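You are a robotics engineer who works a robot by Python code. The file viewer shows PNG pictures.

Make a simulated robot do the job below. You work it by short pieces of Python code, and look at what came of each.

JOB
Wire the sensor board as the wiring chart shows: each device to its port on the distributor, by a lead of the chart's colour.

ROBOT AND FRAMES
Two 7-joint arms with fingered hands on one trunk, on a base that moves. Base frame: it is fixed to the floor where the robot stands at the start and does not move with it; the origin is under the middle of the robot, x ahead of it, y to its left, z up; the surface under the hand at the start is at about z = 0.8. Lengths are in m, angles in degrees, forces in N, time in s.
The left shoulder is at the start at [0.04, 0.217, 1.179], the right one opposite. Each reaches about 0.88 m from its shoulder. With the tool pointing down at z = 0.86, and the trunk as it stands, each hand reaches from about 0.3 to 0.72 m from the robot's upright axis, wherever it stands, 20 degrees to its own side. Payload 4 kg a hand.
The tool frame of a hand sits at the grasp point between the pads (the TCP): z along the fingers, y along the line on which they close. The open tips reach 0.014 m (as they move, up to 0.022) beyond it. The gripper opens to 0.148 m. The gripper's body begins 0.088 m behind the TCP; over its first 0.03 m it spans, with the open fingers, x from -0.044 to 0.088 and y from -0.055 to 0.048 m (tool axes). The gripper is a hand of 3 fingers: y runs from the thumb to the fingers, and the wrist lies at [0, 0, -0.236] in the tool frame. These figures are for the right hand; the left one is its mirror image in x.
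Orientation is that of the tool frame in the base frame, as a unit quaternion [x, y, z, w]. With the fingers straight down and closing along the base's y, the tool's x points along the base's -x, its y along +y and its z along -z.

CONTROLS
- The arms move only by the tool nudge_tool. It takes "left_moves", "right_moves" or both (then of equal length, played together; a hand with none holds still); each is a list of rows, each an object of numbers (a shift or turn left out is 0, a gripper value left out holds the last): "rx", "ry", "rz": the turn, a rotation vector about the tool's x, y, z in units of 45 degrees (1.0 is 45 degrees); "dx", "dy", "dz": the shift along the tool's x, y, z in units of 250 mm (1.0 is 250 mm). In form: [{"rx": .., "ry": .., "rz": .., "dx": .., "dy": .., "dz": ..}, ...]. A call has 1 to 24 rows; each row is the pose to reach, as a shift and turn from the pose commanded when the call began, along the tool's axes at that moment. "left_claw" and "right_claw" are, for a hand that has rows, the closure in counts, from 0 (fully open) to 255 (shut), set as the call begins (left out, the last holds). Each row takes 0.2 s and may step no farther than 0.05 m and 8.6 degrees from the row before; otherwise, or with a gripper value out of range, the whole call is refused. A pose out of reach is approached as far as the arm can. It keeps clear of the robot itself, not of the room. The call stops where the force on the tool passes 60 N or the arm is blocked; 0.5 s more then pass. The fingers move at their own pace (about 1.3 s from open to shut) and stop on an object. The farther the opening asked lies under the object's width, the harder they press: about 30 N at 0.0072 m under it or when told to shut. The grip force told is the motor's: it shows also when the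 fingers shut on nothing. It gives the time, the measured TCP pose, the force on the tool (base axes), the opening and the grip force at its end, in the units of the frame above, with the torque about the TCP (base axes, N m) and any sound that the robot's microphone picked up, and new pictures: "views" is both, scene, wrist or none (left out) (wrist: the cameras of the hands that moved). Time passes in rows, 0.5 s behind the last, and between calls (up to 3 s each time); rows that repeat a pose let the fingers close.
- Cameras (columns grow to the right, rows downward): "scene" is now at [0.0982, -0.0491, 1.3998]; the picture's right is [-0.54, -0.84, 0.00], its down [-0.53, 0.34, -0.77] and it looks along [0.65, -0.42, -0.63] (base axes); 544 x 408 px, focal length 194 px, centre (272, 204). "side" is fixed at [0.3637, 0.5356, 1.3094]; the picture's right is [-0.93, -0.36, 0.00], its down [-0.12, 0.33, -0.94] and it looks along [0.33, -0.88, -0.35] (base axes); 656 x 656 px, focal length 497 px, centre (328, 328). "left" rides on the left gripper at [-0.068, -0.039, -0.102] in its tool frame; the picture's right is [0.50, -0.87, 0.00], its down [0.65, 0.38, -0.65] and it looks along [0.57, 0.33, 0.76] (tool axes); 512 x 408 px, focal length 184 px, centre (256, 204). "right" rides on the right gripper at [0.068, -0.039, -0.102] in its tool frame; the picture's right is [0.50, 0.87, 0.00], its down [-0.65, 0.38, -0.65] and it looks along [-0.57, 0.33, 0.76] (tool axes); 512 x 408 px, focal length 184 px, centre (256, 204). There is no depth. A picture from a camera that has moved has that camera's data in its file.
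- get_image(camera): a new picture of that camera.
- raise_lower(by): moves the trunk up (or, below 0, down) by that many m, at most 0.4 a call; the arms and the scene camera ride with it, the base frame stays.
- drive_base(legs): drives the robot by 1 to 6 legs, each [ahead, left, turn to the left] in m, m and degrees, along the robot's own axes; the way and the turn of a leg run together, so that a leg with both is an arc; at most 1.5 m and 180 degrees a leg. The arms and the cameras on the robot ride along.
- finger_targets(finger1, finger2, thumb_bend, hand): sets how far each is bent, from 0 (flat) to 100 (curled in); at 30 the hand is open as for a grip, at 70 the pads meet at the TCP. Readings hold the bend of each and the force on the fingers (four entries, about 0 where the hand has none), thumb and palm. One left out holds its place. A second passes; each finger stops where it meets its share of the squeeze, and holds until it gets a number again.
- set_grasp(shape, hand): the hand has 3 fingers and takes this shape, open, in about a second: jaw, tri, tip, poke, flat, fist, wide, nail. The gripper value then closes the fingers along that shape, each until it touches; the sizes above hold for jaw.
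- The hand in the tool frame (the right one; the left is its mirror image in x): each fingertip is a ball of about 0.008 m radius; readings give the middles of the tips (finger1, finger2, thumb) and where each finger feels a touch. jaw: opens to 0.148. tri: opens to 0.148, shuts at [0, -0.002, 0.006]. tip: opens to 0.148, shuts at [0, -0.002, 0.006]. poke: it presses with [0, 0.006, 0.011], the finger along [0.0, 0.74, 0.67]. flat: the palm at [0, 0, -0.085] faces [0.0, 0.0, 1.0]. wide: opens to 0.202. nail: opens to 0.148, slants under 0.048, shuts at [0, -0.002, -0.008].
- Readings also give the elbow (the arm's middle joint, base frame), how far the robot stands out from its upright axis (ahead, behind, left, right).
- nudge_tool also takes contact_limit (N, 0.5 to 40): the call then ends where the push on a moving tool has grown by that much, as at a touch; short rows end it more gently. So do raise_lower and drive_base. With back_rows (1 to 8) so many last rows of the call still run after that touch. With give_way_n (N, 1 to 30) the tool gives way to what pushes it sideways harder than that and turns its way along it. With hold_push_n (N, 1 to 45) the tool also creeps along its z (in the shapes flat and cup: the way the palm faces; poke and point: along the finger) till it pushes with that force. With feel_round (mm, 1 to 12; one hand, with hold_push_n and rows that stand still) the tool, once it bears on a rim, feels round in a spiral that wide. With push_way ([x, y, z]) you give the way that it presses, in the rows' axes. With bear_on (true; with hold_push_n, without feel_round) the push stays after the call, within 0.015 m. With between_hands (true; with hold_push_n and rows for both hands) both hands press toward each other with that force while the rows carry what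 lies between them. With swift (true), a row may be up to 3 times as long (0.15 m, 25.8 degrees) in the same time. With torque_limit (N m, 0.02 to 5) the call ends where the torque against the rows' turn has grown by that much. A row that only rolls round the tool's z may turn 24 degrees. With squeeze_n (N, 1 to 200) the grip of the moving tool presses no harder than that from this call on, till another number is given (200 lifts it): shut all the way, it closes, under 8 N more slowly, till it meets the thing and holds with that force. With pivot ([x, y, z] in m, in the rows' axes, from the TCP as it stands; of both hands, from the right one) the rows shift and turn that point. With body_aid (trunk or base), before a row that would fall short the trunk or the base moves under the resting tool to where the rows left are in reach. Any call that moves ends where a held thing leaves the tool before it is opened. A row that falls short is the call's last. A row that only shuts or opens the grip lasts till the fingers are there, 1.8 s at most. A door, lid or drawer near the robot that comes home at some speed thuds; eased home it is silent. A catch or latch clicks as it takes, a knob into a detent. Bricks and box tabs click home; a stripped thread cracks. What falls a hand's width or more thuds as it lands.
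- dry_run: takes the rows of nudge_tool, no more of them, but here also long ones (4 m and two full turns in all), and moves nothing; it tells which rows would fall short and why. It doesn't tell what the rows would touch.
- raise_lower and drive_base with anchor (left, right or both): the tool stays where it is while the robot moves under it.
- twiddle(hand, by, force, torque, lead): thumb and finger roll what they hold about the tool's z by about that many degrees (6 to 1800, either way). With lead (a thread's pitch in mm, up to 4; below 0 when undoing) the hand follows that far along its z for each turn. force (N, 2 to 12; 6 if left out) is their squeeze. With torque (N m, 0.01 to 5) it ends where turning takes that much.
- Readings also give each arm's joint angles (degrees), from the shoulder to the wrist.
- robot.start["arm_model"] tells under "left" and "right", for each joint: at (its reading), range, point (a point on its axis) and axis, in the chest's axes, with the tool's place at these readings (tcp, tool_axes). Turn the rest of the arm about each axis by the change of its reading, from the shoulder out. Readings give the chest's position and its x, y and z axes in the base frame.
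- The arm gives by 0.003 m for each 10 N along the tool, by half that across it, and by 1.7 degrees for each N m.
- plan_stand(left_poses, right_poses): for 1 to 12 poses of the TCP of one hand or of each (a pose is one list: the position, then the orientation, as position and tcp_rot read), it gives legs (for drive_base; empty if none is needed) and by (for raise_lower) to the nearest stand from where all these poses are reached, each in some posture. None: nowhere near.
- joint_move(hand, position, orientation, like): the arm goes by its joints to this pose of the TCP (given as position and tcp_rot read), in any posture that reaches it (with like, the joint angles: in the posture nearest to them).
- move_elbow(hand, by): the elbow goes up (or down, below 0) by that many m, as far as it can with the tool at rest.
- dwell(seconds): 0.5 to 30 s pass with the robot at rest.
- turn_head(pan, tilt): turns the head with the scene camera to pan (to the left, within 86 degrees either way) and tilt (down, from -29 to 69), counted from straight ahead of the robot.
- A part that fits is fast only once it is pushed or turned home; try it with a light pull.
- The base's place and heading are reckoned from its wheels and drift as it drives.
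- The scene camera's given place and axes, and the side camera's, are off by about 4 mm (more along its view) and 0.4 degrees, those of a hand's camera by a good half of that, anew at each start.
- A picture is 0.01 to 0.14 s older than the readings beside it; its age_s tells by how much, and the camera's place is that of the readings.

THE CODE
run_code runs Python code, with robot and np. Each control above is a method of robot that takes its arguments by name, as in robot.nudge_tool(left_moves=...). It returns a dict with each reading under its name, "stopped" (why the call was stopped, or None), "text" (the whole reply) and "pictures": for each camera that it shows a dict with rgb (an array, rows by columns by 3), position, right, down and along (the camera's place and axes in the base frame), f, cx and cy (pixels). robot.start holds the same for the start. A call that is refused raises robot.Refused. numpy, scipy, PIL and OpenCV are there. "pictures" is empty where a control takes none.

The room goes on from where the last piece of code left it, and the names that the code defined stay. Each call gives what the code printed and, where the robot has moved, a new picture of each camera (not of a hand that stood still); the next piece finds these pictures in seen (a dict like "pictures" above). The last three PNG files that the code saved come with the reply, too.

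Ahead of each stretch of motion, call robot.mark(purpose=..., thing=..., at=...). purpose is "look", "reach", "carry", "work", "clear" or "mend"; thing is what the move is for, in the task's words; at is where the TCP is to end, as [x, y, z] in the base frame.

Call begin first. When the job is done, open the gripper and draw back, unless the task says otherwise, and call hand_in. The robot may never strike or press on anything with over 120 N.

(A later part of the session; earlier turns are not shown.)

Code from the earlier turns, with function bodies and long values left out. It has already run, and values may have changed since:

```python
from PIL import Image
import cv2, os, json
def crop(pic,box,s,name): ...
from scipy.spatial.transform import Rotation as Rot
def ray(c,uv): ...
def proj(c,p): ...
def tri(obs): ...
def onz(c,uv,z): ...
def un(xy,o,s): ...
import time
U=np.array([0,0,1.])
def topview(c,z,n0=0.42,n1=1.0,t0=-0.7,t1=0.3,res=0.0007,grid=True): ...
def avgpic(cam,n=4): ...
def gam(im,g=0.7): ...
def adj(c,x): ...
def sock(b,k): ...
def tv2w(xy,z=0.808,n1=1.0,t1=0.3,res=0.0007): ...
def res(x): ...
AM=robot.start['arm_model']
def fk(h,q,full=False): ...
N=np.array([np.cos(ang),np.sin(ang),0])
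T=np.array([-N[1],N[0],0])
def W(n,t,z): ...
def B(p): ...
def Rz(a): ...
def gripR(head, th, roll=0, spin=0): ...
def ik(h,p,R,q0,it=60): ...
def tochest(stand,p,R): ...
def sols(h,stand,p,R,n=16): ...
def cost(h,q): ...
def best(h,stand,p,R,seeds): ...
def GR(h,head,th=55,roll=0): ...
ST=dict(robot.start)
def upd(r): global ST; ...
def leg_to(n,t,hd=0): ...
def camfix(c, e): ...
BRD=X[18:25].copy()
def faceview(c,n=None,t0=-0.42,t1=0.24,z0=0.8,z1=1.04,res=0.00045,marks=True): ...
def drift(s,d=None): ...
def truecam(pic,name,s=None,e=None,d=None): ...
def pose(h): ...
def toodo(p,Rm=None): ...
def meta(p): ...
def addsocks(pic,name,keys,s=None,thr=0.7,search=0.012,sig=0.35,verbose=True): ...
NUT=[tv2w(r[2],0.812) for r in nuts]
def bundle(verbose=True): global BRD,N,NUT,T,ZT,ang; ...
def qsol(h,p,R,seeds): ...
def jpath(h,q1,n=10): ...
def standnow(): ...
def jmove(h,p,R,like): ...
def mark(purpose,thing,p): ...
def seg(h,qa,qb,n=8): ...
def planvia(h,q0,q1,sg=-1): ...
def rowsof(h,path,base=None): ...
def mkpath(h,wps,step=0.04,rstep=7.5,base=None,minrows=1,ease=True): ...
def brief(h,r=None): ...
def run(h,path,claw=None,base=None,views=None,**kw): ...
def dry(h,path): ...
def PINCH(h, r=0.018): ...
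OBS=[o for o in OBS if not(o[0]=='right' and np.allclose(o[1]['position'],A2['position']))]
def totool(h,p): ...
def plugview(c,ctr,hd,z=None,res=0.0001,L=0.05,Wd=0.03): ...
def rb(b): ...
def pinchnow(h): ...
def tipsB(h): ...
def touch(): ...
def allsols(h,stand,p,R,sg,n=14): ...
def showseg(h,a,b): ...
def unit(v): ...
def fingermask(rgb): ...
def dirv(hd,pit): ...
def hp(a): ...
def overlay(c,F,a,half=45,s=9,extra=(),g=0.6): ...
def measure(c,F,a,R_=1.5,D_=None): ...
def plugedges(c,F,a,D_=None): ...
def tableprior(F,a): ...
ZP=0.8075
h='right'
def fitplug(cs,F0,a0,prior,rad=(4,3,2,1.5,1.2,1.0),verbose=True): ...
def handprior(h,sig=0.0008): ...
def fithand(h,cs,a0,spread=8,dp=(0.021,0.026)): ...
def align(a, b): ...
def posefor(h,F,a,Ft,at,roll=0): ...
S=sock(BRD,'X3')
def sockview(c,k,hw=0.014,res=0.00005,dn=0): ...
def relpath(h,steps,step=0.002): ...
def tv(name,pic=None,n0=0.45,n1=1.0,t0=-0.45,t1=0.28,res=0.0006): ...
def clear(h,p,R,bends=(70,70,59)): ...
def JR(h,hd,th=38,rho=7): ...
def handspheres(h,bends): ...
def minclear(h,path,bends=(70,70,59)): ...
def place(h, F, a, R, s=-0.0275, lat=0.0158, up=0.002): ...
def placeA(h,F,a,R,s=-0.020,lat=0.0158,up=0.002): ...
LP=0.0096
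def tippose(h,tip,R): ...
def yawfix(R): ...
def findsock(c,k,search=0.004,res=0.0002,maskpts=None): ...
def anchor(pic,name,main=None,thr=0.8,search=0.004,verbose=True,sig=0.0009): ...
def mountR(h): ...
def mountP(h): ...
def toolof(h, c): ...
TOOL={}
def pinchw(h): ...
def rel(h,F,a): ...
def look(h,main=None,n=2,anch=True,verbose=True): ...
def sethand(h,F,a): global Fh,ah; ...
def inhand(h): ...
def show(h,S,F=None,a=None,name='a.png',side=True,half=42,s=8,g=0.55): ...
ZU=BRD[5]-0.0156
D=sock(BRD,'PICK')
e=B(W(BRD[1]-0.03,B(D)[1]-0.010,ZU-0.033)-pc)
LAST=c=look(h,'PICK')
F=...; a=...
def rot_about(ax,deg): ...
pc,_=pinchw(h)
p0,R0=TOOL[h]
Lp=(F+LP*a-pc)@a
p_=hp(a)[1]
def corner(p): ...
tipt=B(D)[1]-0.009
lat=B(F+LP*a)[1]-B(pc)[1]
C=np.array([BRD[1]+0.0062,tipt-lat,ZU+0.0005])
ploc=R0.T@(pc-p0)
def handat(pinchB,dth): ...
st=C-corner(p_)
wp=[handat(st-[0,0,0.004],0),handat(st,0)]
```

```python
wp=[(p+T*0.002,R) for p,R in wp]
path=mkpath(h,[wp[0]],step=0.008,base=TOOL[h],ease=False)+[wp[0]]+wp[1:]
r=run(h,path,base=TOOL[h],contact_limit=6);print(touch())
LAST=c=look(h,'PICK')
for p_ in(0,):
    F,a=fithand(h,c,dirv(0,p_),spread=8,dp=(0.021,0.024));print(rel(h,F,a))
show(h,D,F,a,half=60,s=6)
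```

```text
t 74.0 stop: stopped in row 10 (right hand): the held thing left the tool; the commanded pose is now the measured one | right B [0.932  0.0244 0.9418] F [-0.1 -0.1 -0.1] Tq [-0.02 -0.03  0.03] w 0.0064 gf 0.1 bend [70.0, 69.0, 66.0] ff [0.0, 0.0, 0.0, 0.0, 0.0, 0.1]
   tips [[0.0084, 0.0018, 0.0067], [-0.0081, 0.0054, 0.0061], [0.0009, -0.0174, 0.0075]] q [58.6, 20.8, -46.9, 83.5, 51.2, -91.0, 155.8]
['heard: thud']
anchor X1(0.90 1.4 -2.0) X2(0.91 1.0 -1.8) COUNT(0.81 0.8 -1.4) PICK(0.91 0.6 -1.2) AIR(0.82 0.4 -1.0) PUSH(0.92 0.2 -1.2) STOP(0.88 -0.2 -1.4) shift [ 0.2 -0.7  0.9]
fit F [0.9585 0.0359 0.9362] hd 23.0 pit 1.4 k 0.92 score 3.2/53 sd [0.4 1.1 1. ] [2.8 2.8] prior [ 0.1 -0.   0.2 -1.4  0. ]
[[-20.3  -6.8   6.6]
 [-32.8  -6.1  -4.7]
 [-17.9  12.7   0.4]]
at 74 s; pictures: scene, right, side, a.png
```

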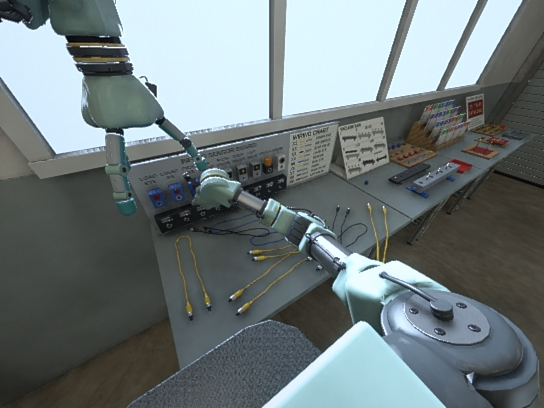

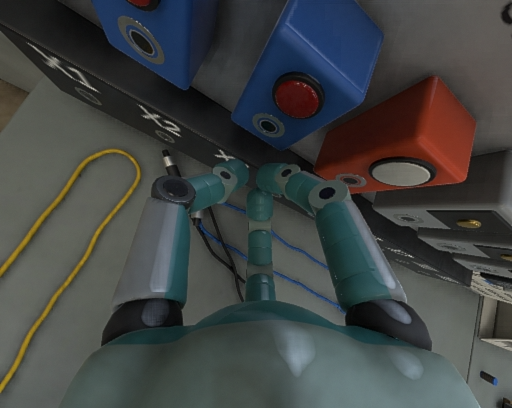

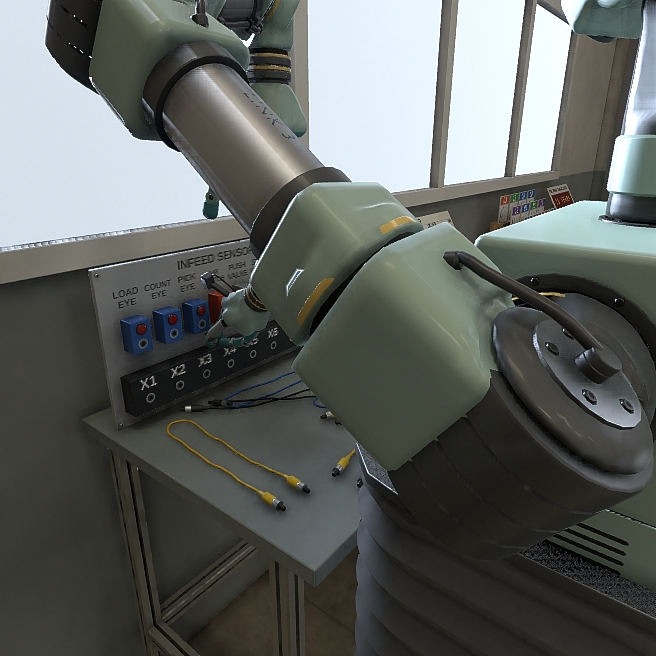

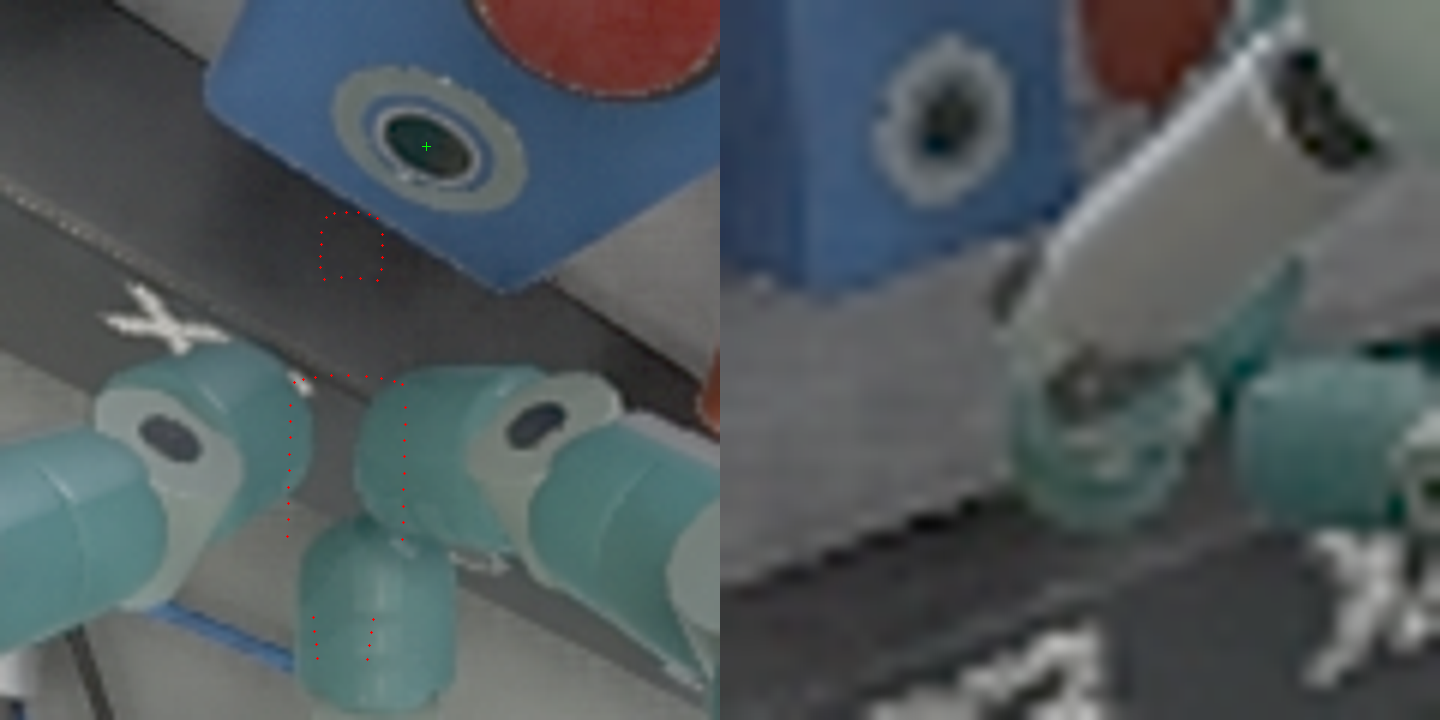

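```python
c=LAST
Image.fromarray(tv(h,c['pic'],n0=0.72,n1=1.0,t0=-0.15,t1=0.25,res=0.0003)).save('a.png')
Sd=avgpic('side',3)
Image.fromarray(tv('side',Sd,n0=0.72,n1=1.0,t0=-0.15,t1=0.25,res=0.0003)).save('b.png')
crop(gam(Sd['rgb']),(170,375,330,440),8,'c.png')
```

```text
at 74 s; pictures: a.png, b.png, c.png
```

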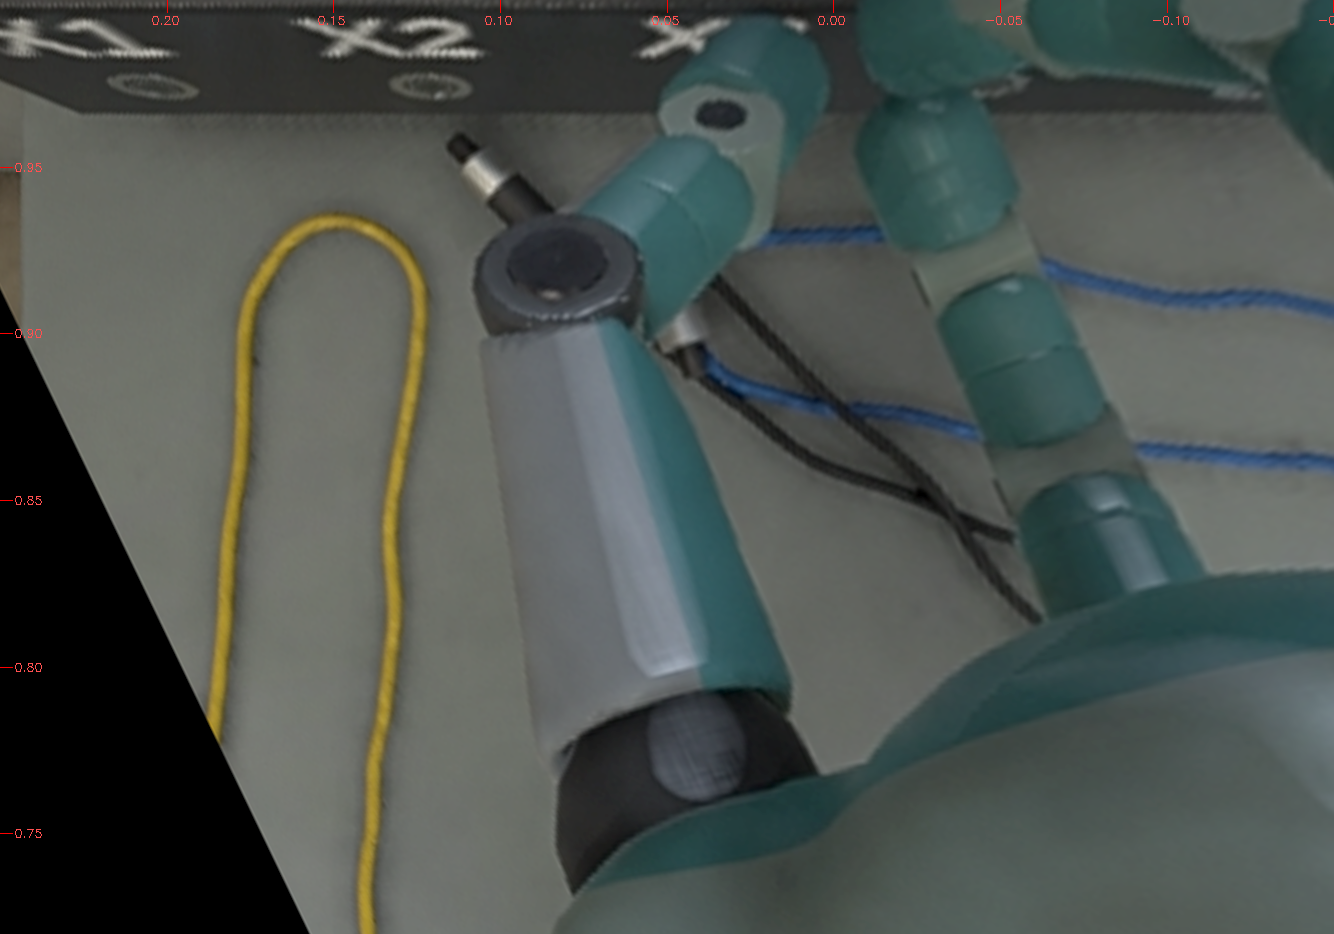

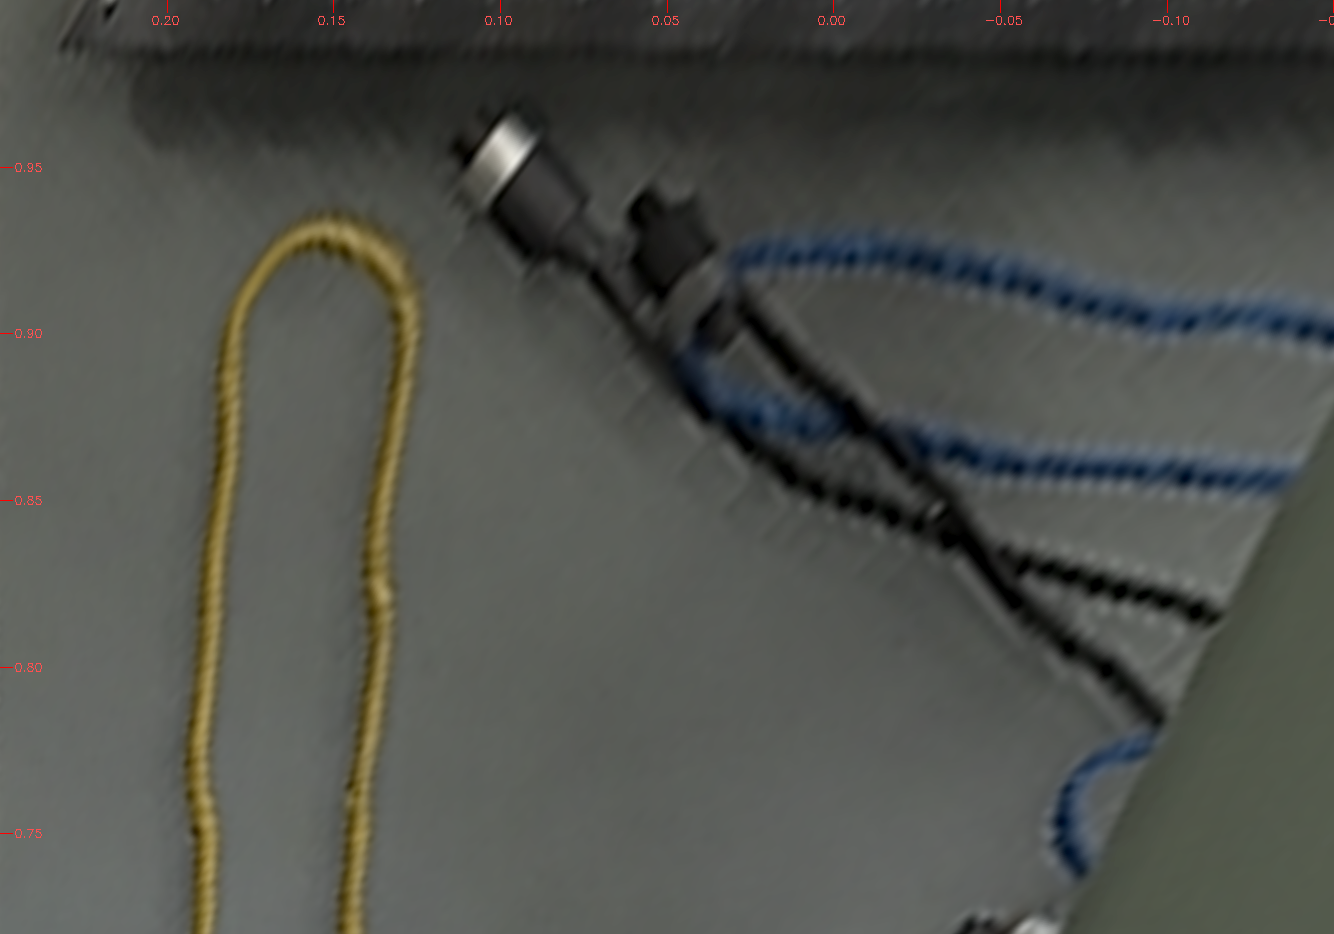

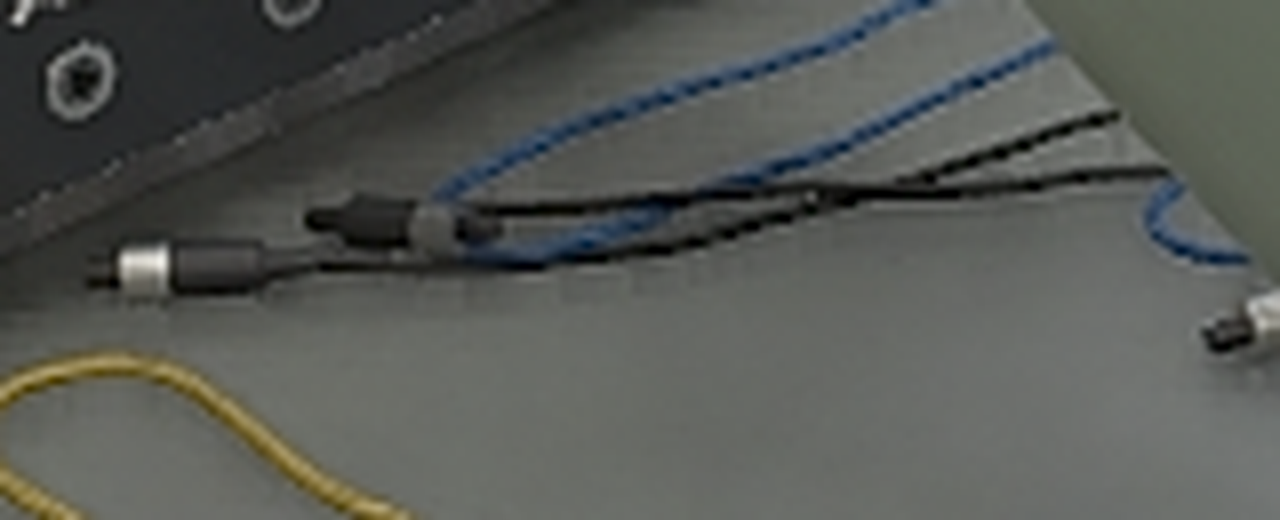

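```python
from PIL import Image
for c in ['scene','side','left']:
    p=robot.get_image(camera=c)['pictures'][c]
    Image.fromarray(p['rgb']).save(f'/tmp/{c}.png')
```

```text
at 74 s; pictures: scene.png, side.png, left.png
```

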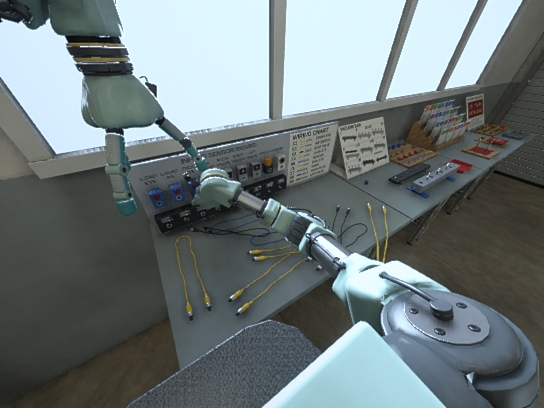

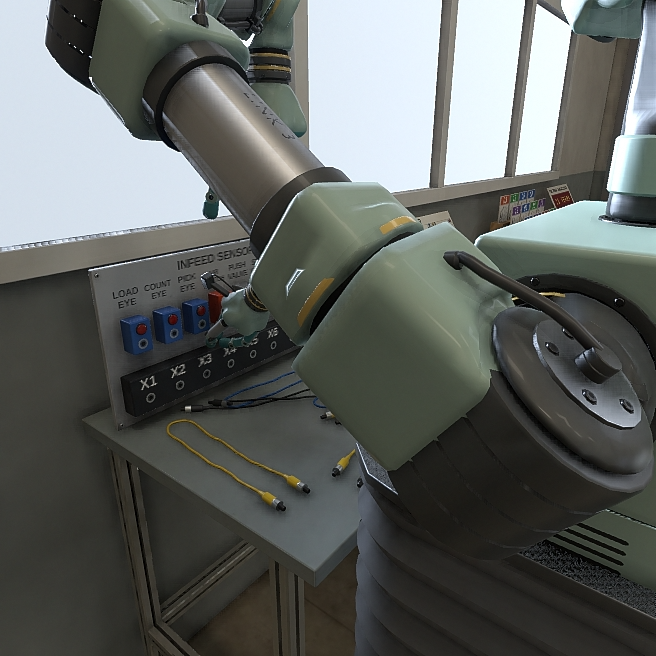

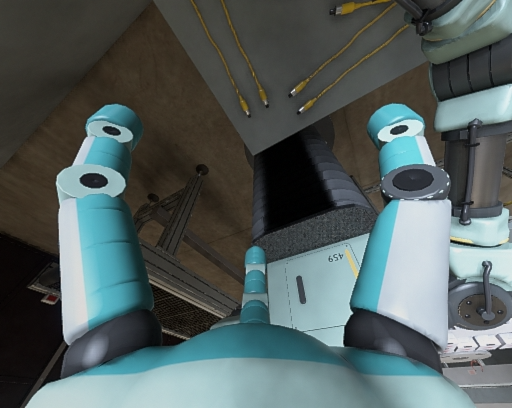

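```python
for h_ in('left','right'): print(h_,AM[h_]['range'],AM[h_]['at'])
print(np.round(fk('right',np.zeros(7),True)[2],3),np.round(fk('right',np.zeros(7),True)[3],2),fk('right',np.zeros(7))[0])
def axR(hd,th,roll):
    # inserter: thumb on top at roll 0; roll>0 turns the thumb to the left about the tool's z
    return gripR(hd,th,0,-roll)
print(B(axR(0,80,0).T).round(2),B(axR(0,80,40).T).round(2),B(JR('left',0,0,0).T).round(2))
def dense(h,bends,nail=False):
    sx=1 if h=='right' else -1;out=[]
    for i,(b,az) in enumerate(zip(bends,(30,150,-90))):
        d=np.array([sx*np.cos(np.radians(az)),np.sin(np.radians(az)),0]);z=np.array([0,0,1.]);I=lambda v:np.interp(b,[30,59,70],v)
        J=[(0.036,-0.088),(I([0.066,0.056,0.044]),I([-0.046,-0.041,-0.037])),(I([0.078,0.042,0.026]),I([-0.015,-0.012,-0.009])),(rb(b),0.006)]
        for (a0,a1,r0,r1) in((J[0],J[1],0.0115,0.0115),(J[1],J[2],0.0105,0.010),(J[2],J[3],0.0095,0.008)):
            for u in np.linspace(0,1,7):out.append(np.r_[d*(a0[0]+(a1[0]-a0[0])*u)+z*(a0[1]+(a1[1]-a0[1])*u),r0+(r1-r0)*u])
        out.append(np.r_[d*0.033+z*-0.1,0.02])
    out+=[np.r_[0,0,-0.12,0.042],np.r_[0,0,-0.17,0.034],np.r_[0,0,-0.236,0.055],np.r_[sx*0.075,-0.043,-0.112,0.017]]
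    return np.array(out)
def handgap(pl,Rl,bl,pr,Rr,br):
    a=dense('left',bl);b=dense('right',br);A=pl+a[:,:3]@Rl.T;Bb=pr+b[:,:3]@Rr.T
    d=np.linalg.norm(A[:,None]-Bb[None],axis=2)-a[:,3,None]-b[None,:,3];i,j=np.unravel_index(d.argmin(),d.shape);return d.min(),i,j
F=np.zeros(3);a=N.copy()
for th in(90,80,70,60):
  for rP in(0,-10,-20,-30):
    Rl=rot_about(a,-rP)@JR('left',0,0,0);pl=F-0.007*a-Rl@np.array([0,-0.011,0.008])
    Rr=axR(0,th,0);pr=F-0.026*a-Rr@np.array([0,0,0.006])
    print(th,rP,[(round(g[0]*1e3,1),int(g[1]),int(g[2])) for g in[handgap(pl,Rl,(69.3,69.3,61),pr,Rr,(b,b,b)) for b in(66,62,58)]])
```

```text
left [[-66.0, 170.0], [-23.0, 147.0], [-147.0, 147.0], [2.0, 144.0], [-164.0, 164.0], [-164.0, 164.0], [-172.0, 172.0]] [125.98, 4.62, -91.46, 72.92, -100.66, 126.5, -63.45]
right [[-66.0, 170.0], [-23.0, 147.0], [-147.0, 147.0], [2.0, 144.0], [-164.0, 164.0], [-164.0, 164.0], [-172.0, 172.0]] [-6.3, 131.9, 21.14, 97.59, -85.55, 115.54, 71.33]
[[ 0.036 -0.144  0.001]
 [ 0.036 -0.214  0.001]
 [ 0.036 -0.215 -0.108]
 [ 0.067 -0.215 -0.364]
 [ 0.037 -0.215 -0.453]
 [ 0.038 -0.216 -0.642]
 [ 0.038 -0.216 -0.697]] [[ 0.   -1.    0.  ]
 [-1.    0.   -0.  ]
 [ 0.   -0.   -1.  ]
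 [-0.   -1.    0.  ]
 [ 0.   -0.   -1.  ]
 [ 0.   -0.87 -0.5 ]
 [ 0.   -0.   -1.  ]] [ 0.0388 -0.2159 -0.8771]
[[ 0.   -1.    0.  ]
 [-0.17 -0.   -0.98]
 [ 0.98  0.   -0.17]] [[ 0.11 -0.77  0.63]
 [-0.13 -0.64 -0.75]
 [ 0.98  0.   -0.17]] [[-1. -0.  0.]
 [-0.  1.  0.]
 [ 0.  0. -1.]]
90 0 [(np.float64(-1.2), 42, 42), (np.float64(1.8), 42, 42), (np.float64(6.9), 42, 42)]
90 -10 [(np.float64(0.6), 42, 42), (np.float64(3.3), 34, 62), (np.float64(3.8), 31, 57)]
90 -20 [(np.float64(-2.0), 33, 57), (np.float64(-2.9), 32, 57), (np.float64(-3.6), 31, 57)]
90 -30 [(np.float64(-6.8), 33, 57), (np.float64(-8.8), 32, 57), (np.float64(-10.7), 31, 57)]
80 0 [(np.float64(-0.3), 41, 42), (np.float64(2.8), 41, 42), (np.float64(7.8), 41, 42)]
80 -10 [(np.float64(1.5), 42, 42), (np.float64(3.1), 27, 54), (np.float64(1.9), 27, 54)]
80 -20 [(np.float64(-3.6), 32, 56), (np.float64(-5.0), 28, 54), (np.float64(-6.8), 27, 54)]
80 -30 [(np.float64(-9.9), 31, 55), (np.float64(-12.5), 28, 54), (np.float64(-14.3), 28, 54)]
70 0 [(np.float64(0.3), 41, 42), (np.float64(3.5), 41, 42), (np.float64(8.6), 41, 42)]
70 -10 [(np.float64(-0.0), 26, 50), (np.float64(-0.9), 26, 50), (np.float64(-1.6), 25, 50)]
70 -20 [(np.float64(-8.9), 27, 50), (np.float64(-10.6), 26, 50), (np.float64(-11.5), 26, 52)]
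70 -30 [(np.float64(-15.8), 27, 50), (np.float64(-18.3), 27, 52), (np.float64(-19.7), 27, 53)]
60 0 [(np.float64(0.8), 41, 42), (np.float64(4.0), 40, 42), (np.float64(8.3), 24, 50)]
60 -10 [(np.float64(-2.0), 26, 50), (np.float64(-3.3), 25, 50), (np.float64(-4.1), 25, 50)]
60 -20 [(np.float64(-12.4), 26, 50), (np.float64(-13.4), 26, 50), (np.float64(-15.3), 25, 50)]
60 -30 [(np.float64(-18.4), 27, 50), (np.float64(-17.7), 26, 50), (np.float64(-16.7), 26, 50)]
at 74 s; pictures: none, as the robot has not moved
```

```python
def swivel(h,p,R,n=40,seed=0):
    c,Rc=standnow();rg=np.random.default_rng(seed);lim=np.array(AM[h]['range']);out=[]
    for i in range(n):
        q0=np.array([rg.uniform(0,100),rg.uniform(0,70),rg.uniform(-70,70),rg.uniform(40,120),rg.uniform(-150,150),rg.uniform(-120,120),rg.uniform(-150,150)])
        q,ok=ik(h,Rc.T@(p-c),Rc.T@R,q0,40)
        if ok:out.append((q,B(c+Rc@fk(h,q,True)[2][3])))
    return out
np.set_printoptions(precision=3,suppress=True,linewidth=170)
for nm,p,hd_,ro in[('X1',sock(BRD,'X1')-0.026*N,0,0),('X1',sock(BRD,'X1')-0.026*N,0,60),('X5',sock(BRD,'X5')-0.026*N,0,0),('U1',sock(BRD,'LOAD')-0.026*N,0,0),('pass',W(0.76,0.08,0.93),25,30)]:
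    s=swivel('right',p,axR(hd_,78,ro));print(nm,ro,len(s))
    for sg in(-1,1):
        ss=sorted([x for x in s if x[0][5]*sg>0],key=lambda x:x[0][1])
        for q,e in ss[::max(1,len(ss)//4)]:print('  ',q.round(0),e.round(2))
```

```text
X1 0 16
   [  29.  -23.   -3.   67.  -41.  -27. -143.] [0.43 0.11 0.9 ]
   [  29.  -23.   -3.   67.  -41.  -27. -143.] [0.43 0.11 0.9 ]
   [  30.  -20.   -9.   67.  -41.  -31. -136.] [0.44 0.09 0.89]
   [ 39.  -2. -45.  67. -27. -53. -98.] [ 0.49 -0.    0.9 ]
   [ 45.   3. -60.  67. -18. -61. -85.] [ 0.51 -0.03  0.93]
   [ 29. -23.  -3.  67. 125.  27.  23.] [0.43 0.11 0.9 ]
   [ 29. -22.  -6.  67. 124.  29.  26.] [0.43 0.1  0.89]
   [ 45.   3. -60.  67. 129.  61.  63.] [ 0.51 -0.03  0.93]
   [ 47.   4. -64.  67. 130.  63.  65.] [ 0.52 -0.04  0.94]
   [ 50.   5. -71.  67. 132.  65.  69.] [ 0.53 -0.04  0.95]
   [ 50.   5. -71.  67. 132.  66.  69.] [ 0.53 -0.04  0.95]
X1 60 29
   [ 29. -23.  -3.  67. -41. -27. 157.] [0.43 0.11 0.9 ]
   [ 29. -23.  -4.  67. -41. -28. 158.] [0.43 0.11 0.9 ]
   [ 30. -19. -10.  67. -41. -32. 166.] [0.44 0.09 0.89]
   [ 30. -16. -15.  67. -40. -35. 172.] [0.44 0.07 0.89]
   [  49.    5.  -68.   67.  -13.  -65. -138.] [ 0.53 -0.04  0.94]
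   [ 29. -23.  -3.  67. 125.  27. -37.] [0.43 0.11 0.9 ]
   [ 29. -23.  -3.  67. 125.  27. -37.] [0.43 0.11 0.9 ]
   [ 29. -21.  -6.  67. 124.  29. -34.] [0.43 0.1  0.89]
   [ 44.   3. -58.  67. 129.  60.   2.] [ 0.51 -0.03  0.93]
   [ 50.   5. -71.  67. 132.  65.   9.] [ 0.53 -0.04  0.95]
   [ 53.   6. -77.  67. 134.  68.  13.] [ 0.54 -0.05  0.96]
   [ 54.   6. -78.  67. 135.  68.  13.] [ 0.54 -0.05  0.96]
X5 0 27
   [ 41. -23.  55.  80.  40. -51. 118.] [0.48 0.08 0.93]
   [ 36. -19.  44.  80.  39. -47. 127.] [0.47 0.06 0.9 ]
   [ 27.  -2.  13.  80.  27. -35. 164.] [ 0.43 -0.03  0.86]
   [  27.   14.  -11.   80.    8.  -31. -154.] [ 0.43 -0.12  0.87]
   [  79.   35. -125.   80.   -7.  -61.  -28.] [ 0.55 -0.22  1.1 ]
   [ 29.  21. -22.  80. 164.  32.  28.] [ 0.43 -0.15  0.89]
   [ 30.  24. -28.  80. 159.  33.  38.] [ 0.44 -0.17  0.9 ]
   [ 36.  31. -43.  80. 150.  37.  59.] [ 0.45 -0.21  0.93]
   [ 37.  31. -45.  80. 150.  37.  60.] [ 0.45 -0.21  0.93]
   [ 42.  35. -57.  80. 145.  41.  72.] [ 0.46 -0.23  0.96]
U1 0 16
   [  34.  -23.   -8.   81.  -21.  -49. -151.] [0.45 0.11 0.91]
   [  34.  -22.  -10.   81.  -21.  -50. -149.] [0.45 0.11 0.91]
   [  40.   -7.  -32.   81.  -13.  -63. -121.] [0.49 0.02 0.91]
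   [  46.    1.  -46.   81.   -6.  -70. -106.] [ 0.52 -0.02  0.94]
   [ 53.   6. -59.  81.   1. -76. -92.] [ 0.54 -0.05  0.97]
   [ 61.  10. -74.  81.   8. -80. -78.] [ 0.57 -0.07  1.01]
   [ 34. -23.  -8.  81. 133.  49.   4.] [0.45 0.11 0.91]
   [ 49.   3. -51.  81. 136.  73.  40.] [ 0.53 -0.03  0.95]
   [ 52.   6. -58.  81. 138.  75.  44.] [ 0.54 -0.05  0.96]
   [ 54.   7. -61.  81. 139.  76.  46.] [ 0.54 -0.05  0.97]
   [ 61.  10. -73.  81. 142.  80.  55.] [ 0.56 -0.07  1.  ]
pass 30 22
   [ 11. -23.  17. 123.  54. -83. 127.] [0.33 0.1  0.85]
   [ 10. -21.  15. 123.  53. -82. 128.] [0.33 0.09 0.84]
   [  8. -10.   5. 123.  49. -73. 139.] [0.32 0.02 0.82]
   [ 11.  16. -18. 123.  32. -57. 170.] [ 0.34 -0.13  0.83]
   [  34.   41.  -58.  123.    4.  -54. -134.] [ 0.41 -0.26  0.94]
   [ 26.  37. -47. 123. 162.  53.   5.] [ 0.39 -0.24  0.91]
   [ 30.  40. -52. 123. 159.  53.  11.] [ 0.4  -0.25  0.93]
   [ 35.  42. -60. 123. 154.  55.  19.] [ 0.42 -0.26  0.95]
   [ 48.  46. -77. 123. 146.  58.  34.] [ 0.45 -0.28  1.  ]
at 74 s; pictures: none, as the robot has not moved
```

```python
print(B(np.array(NUT)))
print(len(OBS),[(o[0],o[2],o[3],np.round(o[4],1)) for o in OBS if not isinstance(o[3],str)][:60])
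cs=truecam(avgpic('side',4),'side');cc=truecam(avgpic('scene',4),'scene');L0p=avgpic('left',4);cl=truecam(L0p,'left')
F0=W(0.603,0.150,ZP);a0=dirv(180,0)
Fs,as_,_=fitplug([cs],F0,a0,tableprior)
Fc,ac,_=fitplug([cc],F0,a0,tableprior)
Fl,al,_=fitplug([cl],F0,a0,tableprior)
Image.fromarray(np.hstack([overlay(cs,Fs,as_,28,9),overlay(cc,Fs,as_,28,9),overlay(cl,Fs,as_,28,9)])).save('a.png')
```

```text
[[ 0.614  0.196  0.811]
 [ 0.612  0.148  0.811]
 [ 0.593  0.074  0.811]
 [ 0.546  0.07   0.811]
 [ 0.834  0.     0.811]
 [ 0.793  0.029  0.811]
 [ 0.712 -0.05   0.811]
 [ 0.677 -0.052  0.811]
 [ 0.577 -0.219  0.811]
 [ 0.529 -0.223  0.811]
 [ 0.729 -0.534  0.811]
 [ 0.688 -0.563  0.811]
 [ 0.889 -0.283  0.811]
 [ 0.842 -0.277  0.811]
 [ 0.695 -0.398  0.811]
 [ 0.659 -0.381  0.811]]
177 [('side', 0, 0, array([277.1, 503.9])), ('scene', 0, 0, array([178.7, 254.7])), ('right', 0, 0, array([310.9, 217.5])), ('side', 0, 1, array([299.3, 487.6])), ('scene', 0, 1, array([192.1, 252.2])), ('right', 0, 1, array([304.6, 211. ])), ('side', 0, 2, array([338.7, 468.8])), ('scene', 0, 2, array([212. , 253.3])), ('right', 0, 2, array([298.3, 197. ])), ('side', 0, 3, array([364.3, 478.3])), ('scene', 0, 3, array([213.7, 263.8])), ('right', 0, 3, array([309. , 189.1])), ('side', 0, 4, array([265.6, 405.8])), ('scene', 0, 4, array([227. , 209.3])), ('right', 0, 4, array([238.1, 218.5])), ('side', 0, 5, array([270.6, 417.9])), ('scene', 0, 5, array([221.1, 215.8])), ('right', 0, 5, array([250.3, 217.5])), ('side', 0, 6, array([328.4, 415.1])), ('scene', 0, 6, array([241.6, 225.1])), ('right', 0, 6, array([251.1, 195.3])), ('side', 0, 7, array([344.4, 420.4])), ('scene', 0, 7, array([242.8, 230.2])), ('right', 0, 7, array([257.6, 189.9])), ('side', 0, 8, array([431.8, 401.9])), ('scene', 0, 8, array([289.2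, 240.7])), ('right', 0, 8, array([244.8, 135.8])), ('side', 0, 9, array([454.6, 408.2])), ('scene', 0, 9, array([294.3, 250.1])), ('right', 0, 9, array([256.4, 122.8])), ('side', 0, 10, array([434.5, 340.6])), ('scene', 0, 10, array([340.2, 204.8])), ('right', 0, 10, array([106.4,  81.1])), ('side', 0, 11, array([452.4, 340.8])), ('scene', 0, 11, array([349.6, 209.1])), ('right', 0, 11, array([99. , 54.3])), ('side', 0, 12, array([330.1, 354.8])), ('scene', 0, 12, array([281.3, 194. ])), ('right', 0, 12, array([166.7, 183.7])), ('side', 0, 13, array([344.1, 360.1])), ('scene', 0, 13, array([282.7, 199.6])), ('right', 0, 13, array([175.9, 176.7])), ('side', 0, 14, array([421.2, 359.7])), ('scene', 0, 14, array([317.4, 214.1])), ('right', 0, 14, array([165.5, 115.9])), ('side', 0, 15, array([431.6, 366. ])), ('scene', 0, 15, array([317.5, 220.1])), ('right', 0, 15, array([178.4, 110.9])), ('scene', 1, 0, array([190.2, 314.5])), ('scene', 1, 1, array([206.9, 305.8])), ('scene', 1, 2, array([232.6, 297.6])), ('scene', 1, 3, array([240.2, 310.7])), ('scene', 1, 4, array([225.5, 237.4])), ('scene', 1, 5, array([222.1, 247.3])), ('scene', 1, 6, array([250.6, 252.6])), ('scene', 1, 7, array([255.7, 259.1])), ('scene', 1, 8, array([309.3, 258.1])), ('scene', 1, 9, array([319.5, 267.3])), ('scene', 1, 10, array([337.9, 206.5])), ('scene', 1, 11, array([348.4, 209.1]))]
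fit F [0.604 0.154 0.807] hd 179.6 pit 0.0 k 0.90 score 15.6/49 sd [0.9 1.1 0.8] [2.2 1.1] prior [-0.   0.  -0.3]
fit F [0.605 0.155 0.807] hd 170.3 pit -0.0 k 0.87 score 12.7/49 sd [2.  1.3 0.8] [2.7 1.1] prior [-0.  -0.  -0.6]
fit F [0.593 0.147 0.807] hd 189.3 pit 0.0 k 0.91 score 11.6/53 sd [1.  2.  0.8] [5.3 1.1] prior [-0.   0.  -0.1]
at 74 s; pictures: a.png
```

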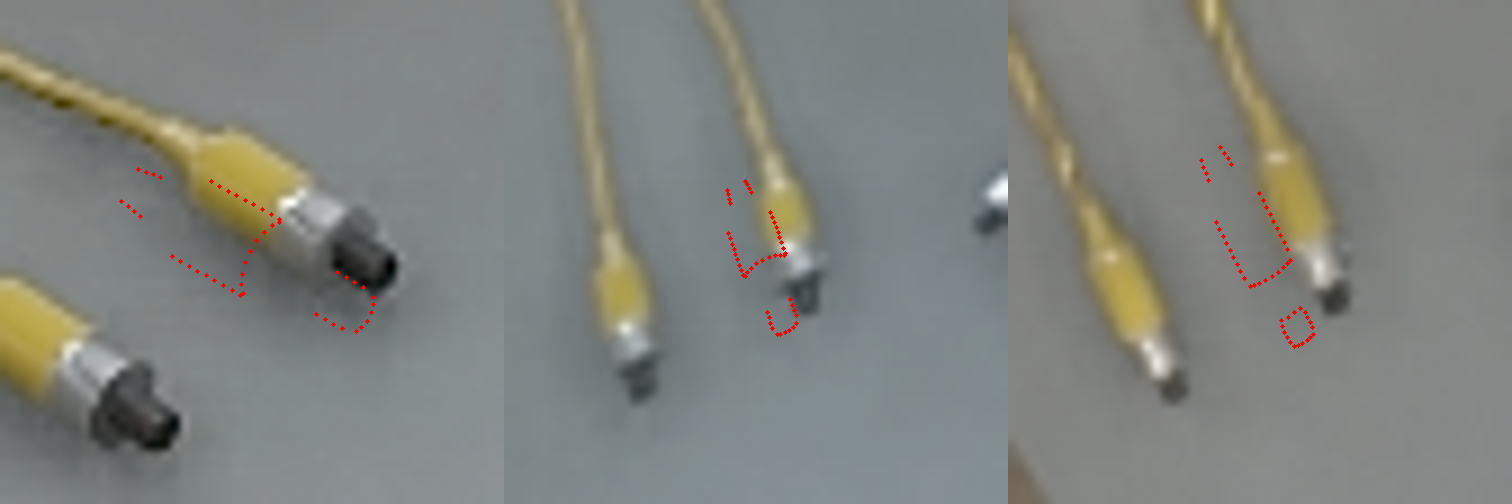

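```python
def findplug(cs,F0,hd0,lats=(-8,-4,0,4,8),axs=(-5,0,5),hds=(0,),prior=None,verbose=True,pit=0):
    out=[];prior=prior or tableprior
    for dh in hds:
        a=dirv(hd0+dh,pit);l=unit(np.cross(U,a))
        for dl in lats:
            for ds in axs:
                out.append(fitplug(cs,F0+dl*1e-3*l+ds*1e-3*a,a,prior,rad=(3,1.5),verbose=False))
    b=max(out,key=lambda t:t[2]);return fitplug(cs,b[0],b[1],prior,rad=(1.5,1.2,1.0),verbose=verbose)[:2]
t0=time.time()
F0=W(0.604,0.143,ZP)
Fs,as_=findplug([cs],F0,180,lats=(-3,0,3),axs=(-3,3))
Fc,ac=findplug([cc],F0,180,lats=(-3,0,3),axs=(-3,3))
Fl,al=findplug([cl],F0,180,lats=(-4,0,4),axs=(-4,0,4))
FY,aY=findplug([cs,cc],Fs,180,lats=(0,),axs=(0,))
print(time.time()-t0)
Image.fromarray(np.hstack([overlay(cs,FY,aY,28,9),overlay(cc,FY,aY,28,9),overlay(cl,FY,aY,28,9)])).save('a.png')
Image.fromarray(tv('scene')).save('b.png')
```

```text
fit F [0.607 0.143 0.807] hd 171.7 pit 0.2 k 0.79 score 37.3/49 sd [0.5 1.  0.8] [1.1 1.1] prior [-0.   0.2 -1.6]
fit F [0.606 0.145 0.808] hd 174.2 pit -0.0 k 0.88 score 38.6/49 sd [0.8 0.5 0.8] [1.  1.1] prior [ 0.  -0.  -0.5]
fit F [0.606 0.14  0.808] hd 175.8 pit 0.1 k 0.87 score 44.1/53 sd [0.4 0.4 0.8] [0.9 1.1] prior [ 0.   0.  -0.6]
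fit F [0.606 0.145 0.809] hd 174.2 pit -0.7 k 0.89 score 75.5/98 sd [0.4 0.5 0.4] [0.8 0.8] prior [ 2.  -0.6 -0.3]
1.6627311706542969
at 74 s; pictures: a.png, b.png
```

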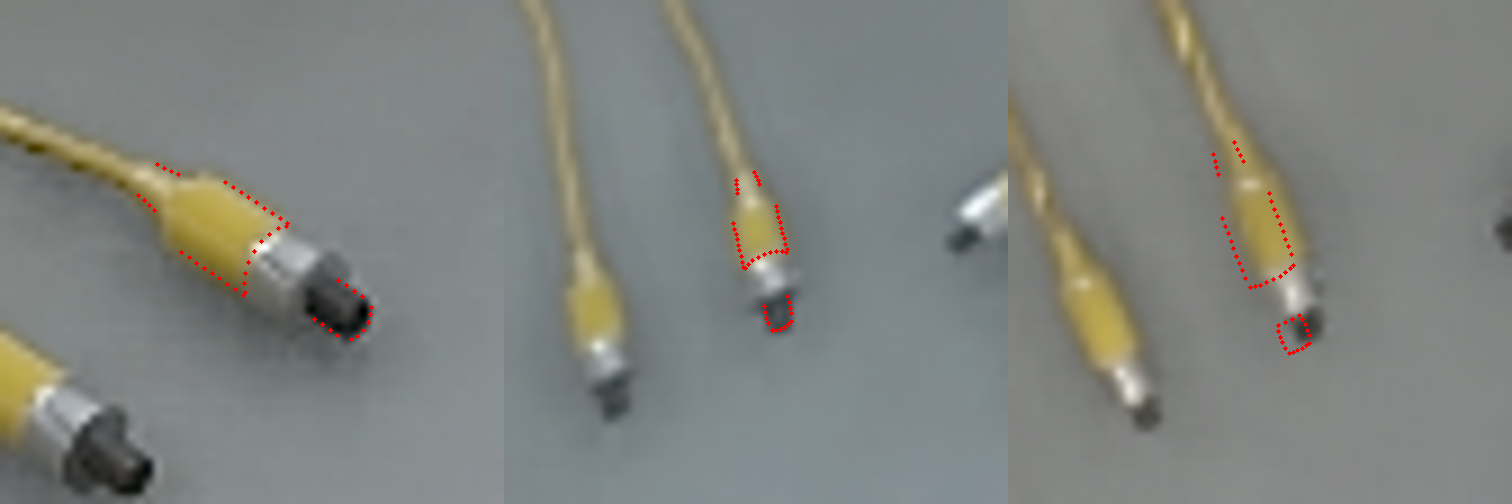

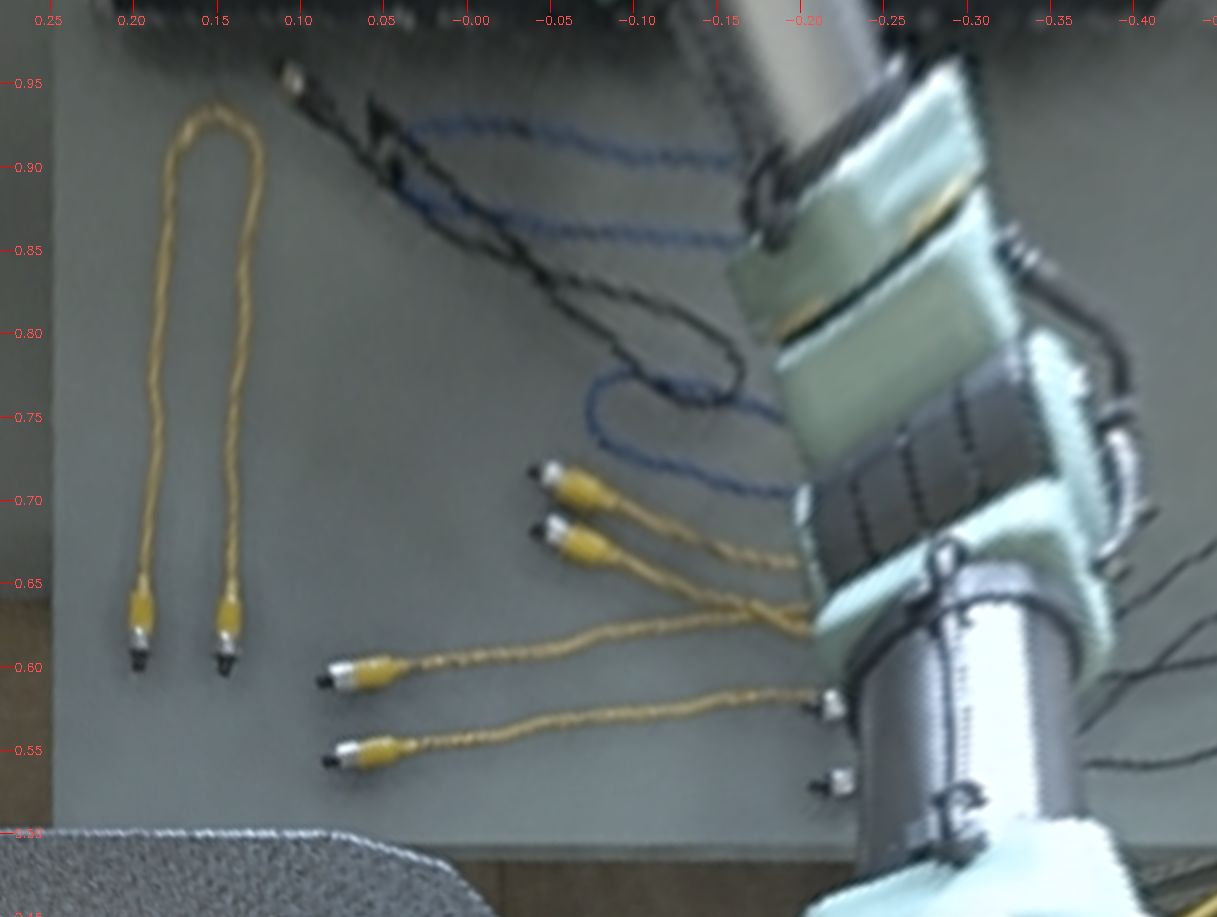

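```python
def tipvec(h,bends):
    sx=1 if h=='right' else -1
    return np.array([[sx*rb(b)*np.cos(np.radians(az)),rb(b)*np.sin(np.radians(az)),0.006] for b,az in zip(bends,(30,150,-90))])
def pickpose(h,F,a,mir=False,s=-0.007,lat=0.0158,up=0.002,tips=None,tilt=0):
    hd=hp(a)[0];R=JR(h,hd+(180 if mir else 0),tilt,0);t=(np.array(ST[h+'_fingertips']) if tips is None else tips)[:2].mean(0)
    y=unit(R[:,1]*[1,1,0]);return F+s*a+lat*y+U*up-R@t,R
def qnow(h):return np.array(ST[h+'_joint angles'],float)
def qnear(h,p,R,q0=None,dq7=0):
    c,Rc=standnow();q0=qnow(h) if q0 is None else np.array(q0,float);q0=q0.copy();q0[6]+=dq7
    q,ok=ik(h,Rc.T@(p-c),Rc.T@R,q0,120);return q,ok
pg,Rg=pickpose('left',FY,aY,tips=tipvec('left',(69.3,69.3,52)),lat=0.019)
ph=pg+0.06*U
for nm,p in(('hover',ph),('grasp',pg)):
    s=swivel('left',p,Rg,60);ss=sorted([x for x in s if x[0][5]>0],key=lambda x:x[0][1]);print(nm)
    for q,e in ss[::max(1,len(ss)//5)]:print('  ',q.round(0),e.round(2))
qh,ok=qnear('left',ph,Rg,dq7=180);print(qh.round(0),ok);showseg('left',qnow('left'),qh)
pw,Rw=W(0.74,-0.06,0.97),axR(20,80,0)
qw,ok=qnear('right',pw,Rw,[40,40,-55,110,10,-55,-100]);print(qw.round(0),ok);showseg('right',qnow('right'),qw)
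Fp=W(0.80,0.13,0.93);ap=dirv(10,0)
pp,Rp=pickpose('left',Fp,ap,tips=tipvec('left',(69.3,69.3,60)))
s=swivel('left',pp,Rp,60);ss=sorted([x for x in s if x[0][5]>0],key=lambda x:x[0][1]);print('pass')
for q,e in ss[::max(1,len(ss)//5)]:print('  ',q.round(0),e.round(2))
```

```text
hover
   [ 123.  -17. -146.  101.  -51.   35.  147.] [0.54 0.27 1.34]
   [  67.    4.  -73.  101. -164.  138.  121.] [0.58 0.4  1.04]
   [  70.    5.  -77.  101. -156.  131.  128.] [0.59 0.4  1.05]
   [  71.    6.  -79.  101. -152.  128.  130.] [0.59 0.4  1.06]
   [  74.    6.  -82.  101. -148.  123.  134.] [0.59 0.41 1.08]
   [  75.    6.  -83.  101. -145.  121.  136.] [0.6  0.41 1.08]
grasp
   [ 113.  -17. -147.   98.  -65.   33.  158.] [0.57 0.27 1.29]
   [ 50.   1. -63.  98. 164. 154.  96.] [0.53 0.38 0.95]
   [  61.    5.  -77.   98. -164.  129.  124.] [0.57 0.4  1.01]
   [  64.    6.  -80.   98. -159.  124.  128.] [0.57 0.4  1.02]
   [  66.    6.  -83.   98. -155.  121.  132.] [0.58 0.41 1.03]
   [  69.    6.  -86.   98. -149.  116.  136.] [0.58 0.41 1.04]
[  89.    6. -101.  101. -122.   95.  151.] True
len 0.37 dev 0.05 rot 175
[[0.65 0.15 1.23 0.54 0.4  1.39]
 [0.66 0.15 1.18 0.55 0.4  1.37]
 [0.67 0.15 1.14 0.57 0.4  1.34]
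 [0.68 0.15 1.09 0.58 0.4  1.31]
 [0.68 0.15 1.04 0.59 0.4  1.28]
 [0.67 0.15 1.   0.6  0.4  1.25]
 [0.66 0.14 0.96 0.6  0.4  1.23]
 [0.64 0.14 0.91 0.61 0.4  1.19]
 [0.61 0.13 0.88 0.61 0.4  1.16]]
[ 26.  63. -48. 129.  -0. -42. -95.] True
len 0.26 dev 0.07 rot 277
[[ 0.93  0.02  0.94  0.55 -0.14  1.01]
 [ 0.92 -0.01  0.94  0.53 -0.18  1.  ]
 [ 0.91 -0.04  0.94  0.5  -0.21  0.99]
 [ 0.89 -0.06  0.94  0.48 -0.24  0.98]
 [ 0.87 -0.07  0.94  0.45 -0.26  0.98]
 [ 0.85 -0.08  0.95  0.42 -0.29  0.98]
 [ 0.82 -0.08  0.96  0.39 -0.31  0.99]
 [ 0.78 -0.07  0.96  0.37 -0.33  1.  ]
 [ 0.74 -0.06  0.97  0.34 -0.35  1.02]]
pass
   [  67.  -18.  -22.   51.  121.  164. -122.] [0.57 0.27 1.07]
   [  67.  -18.  -22.   51.  121.  164. -122.] [0.57 0.27 1.07]
   [ 71. -12. -40.  51. 156. 150. -99.] [0.58 0.3  1.08]
   [  82.   -4.  -72.   51. -151.  124.  -70.] [0.6  0.34 1.14]
   [  86.   -3.  -80.   51. -139.  117.  -65.] [0.6  0.35 1.15]
   [  91.   -3.  -94.   51. -121.  107.  -60.] [0.6  0.35 1.18]
at 74 s; pictures: none, as the robot has not moved
```

```python
qw,ok=qnear('right',pw,Rw,[38,45,-66,129,0,-52,-85]);print(qw.round(0),ok)
mark('clear','black lead',pw)
r=jmove('right',pw,Rw,qw);brief('right')
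mark('reach','yellow lead for X1',pg)
upd(robot.finger_targets(finger1=69.3,finger2=69.3,thumb_bend=52,hand='left'))
r=jmove('left',ph,Rg,qh);brief('left')
L1p=avgpic('left',4);Image.fromarray(gam(L1p['rgb'])).resize((1024,816),Image.BICUBIC).save('a.png')
```

```text
[ 36.  66. -61. 129.  -7. -44. -84.] True
t 79.6 stop: None | right B [ 0.739 -0.06   0.969] F [-0.4 -0.  -0.6] Tq [-0.04 -0.01  0.02] w 0.0063 gf 0.1 bend [70.0, 69.0, 66.0] ff [0.1, 0.0, 0.1, 0.1, 0.1, 0.0]
   tips [[0.0084, 0.0018, 0.0067], [-0.0081, 0.0054, 0.0061], [0.0009, -0.0174, 0.0075]] q [35.9, 66.1, -60.7, 129.2, -6.5, -44.9, -83.9]
t 86.8 stop: None | left B [0.61  0.131 0.877] F [-0.3  0.  -0.1] Tq [ 0.    0.   -0.04] w 0.0322 gf 0.1 bend [69.0, 69.0, 52.0] ff [0.0, 0.1, 0.0, 0.0, 0.0, 0.1]
   tips [[-0.0086, 0.0057, 0.0062], [0.0088, 0.0053, 0.0067], [0.0003, -0.0405, 0.0055]] q [88.3, 6.4, -99.6, 101.9, -123.3, 96.8, 150.6]
at 87 s; pictures: scene, right, left, side, a.png
```

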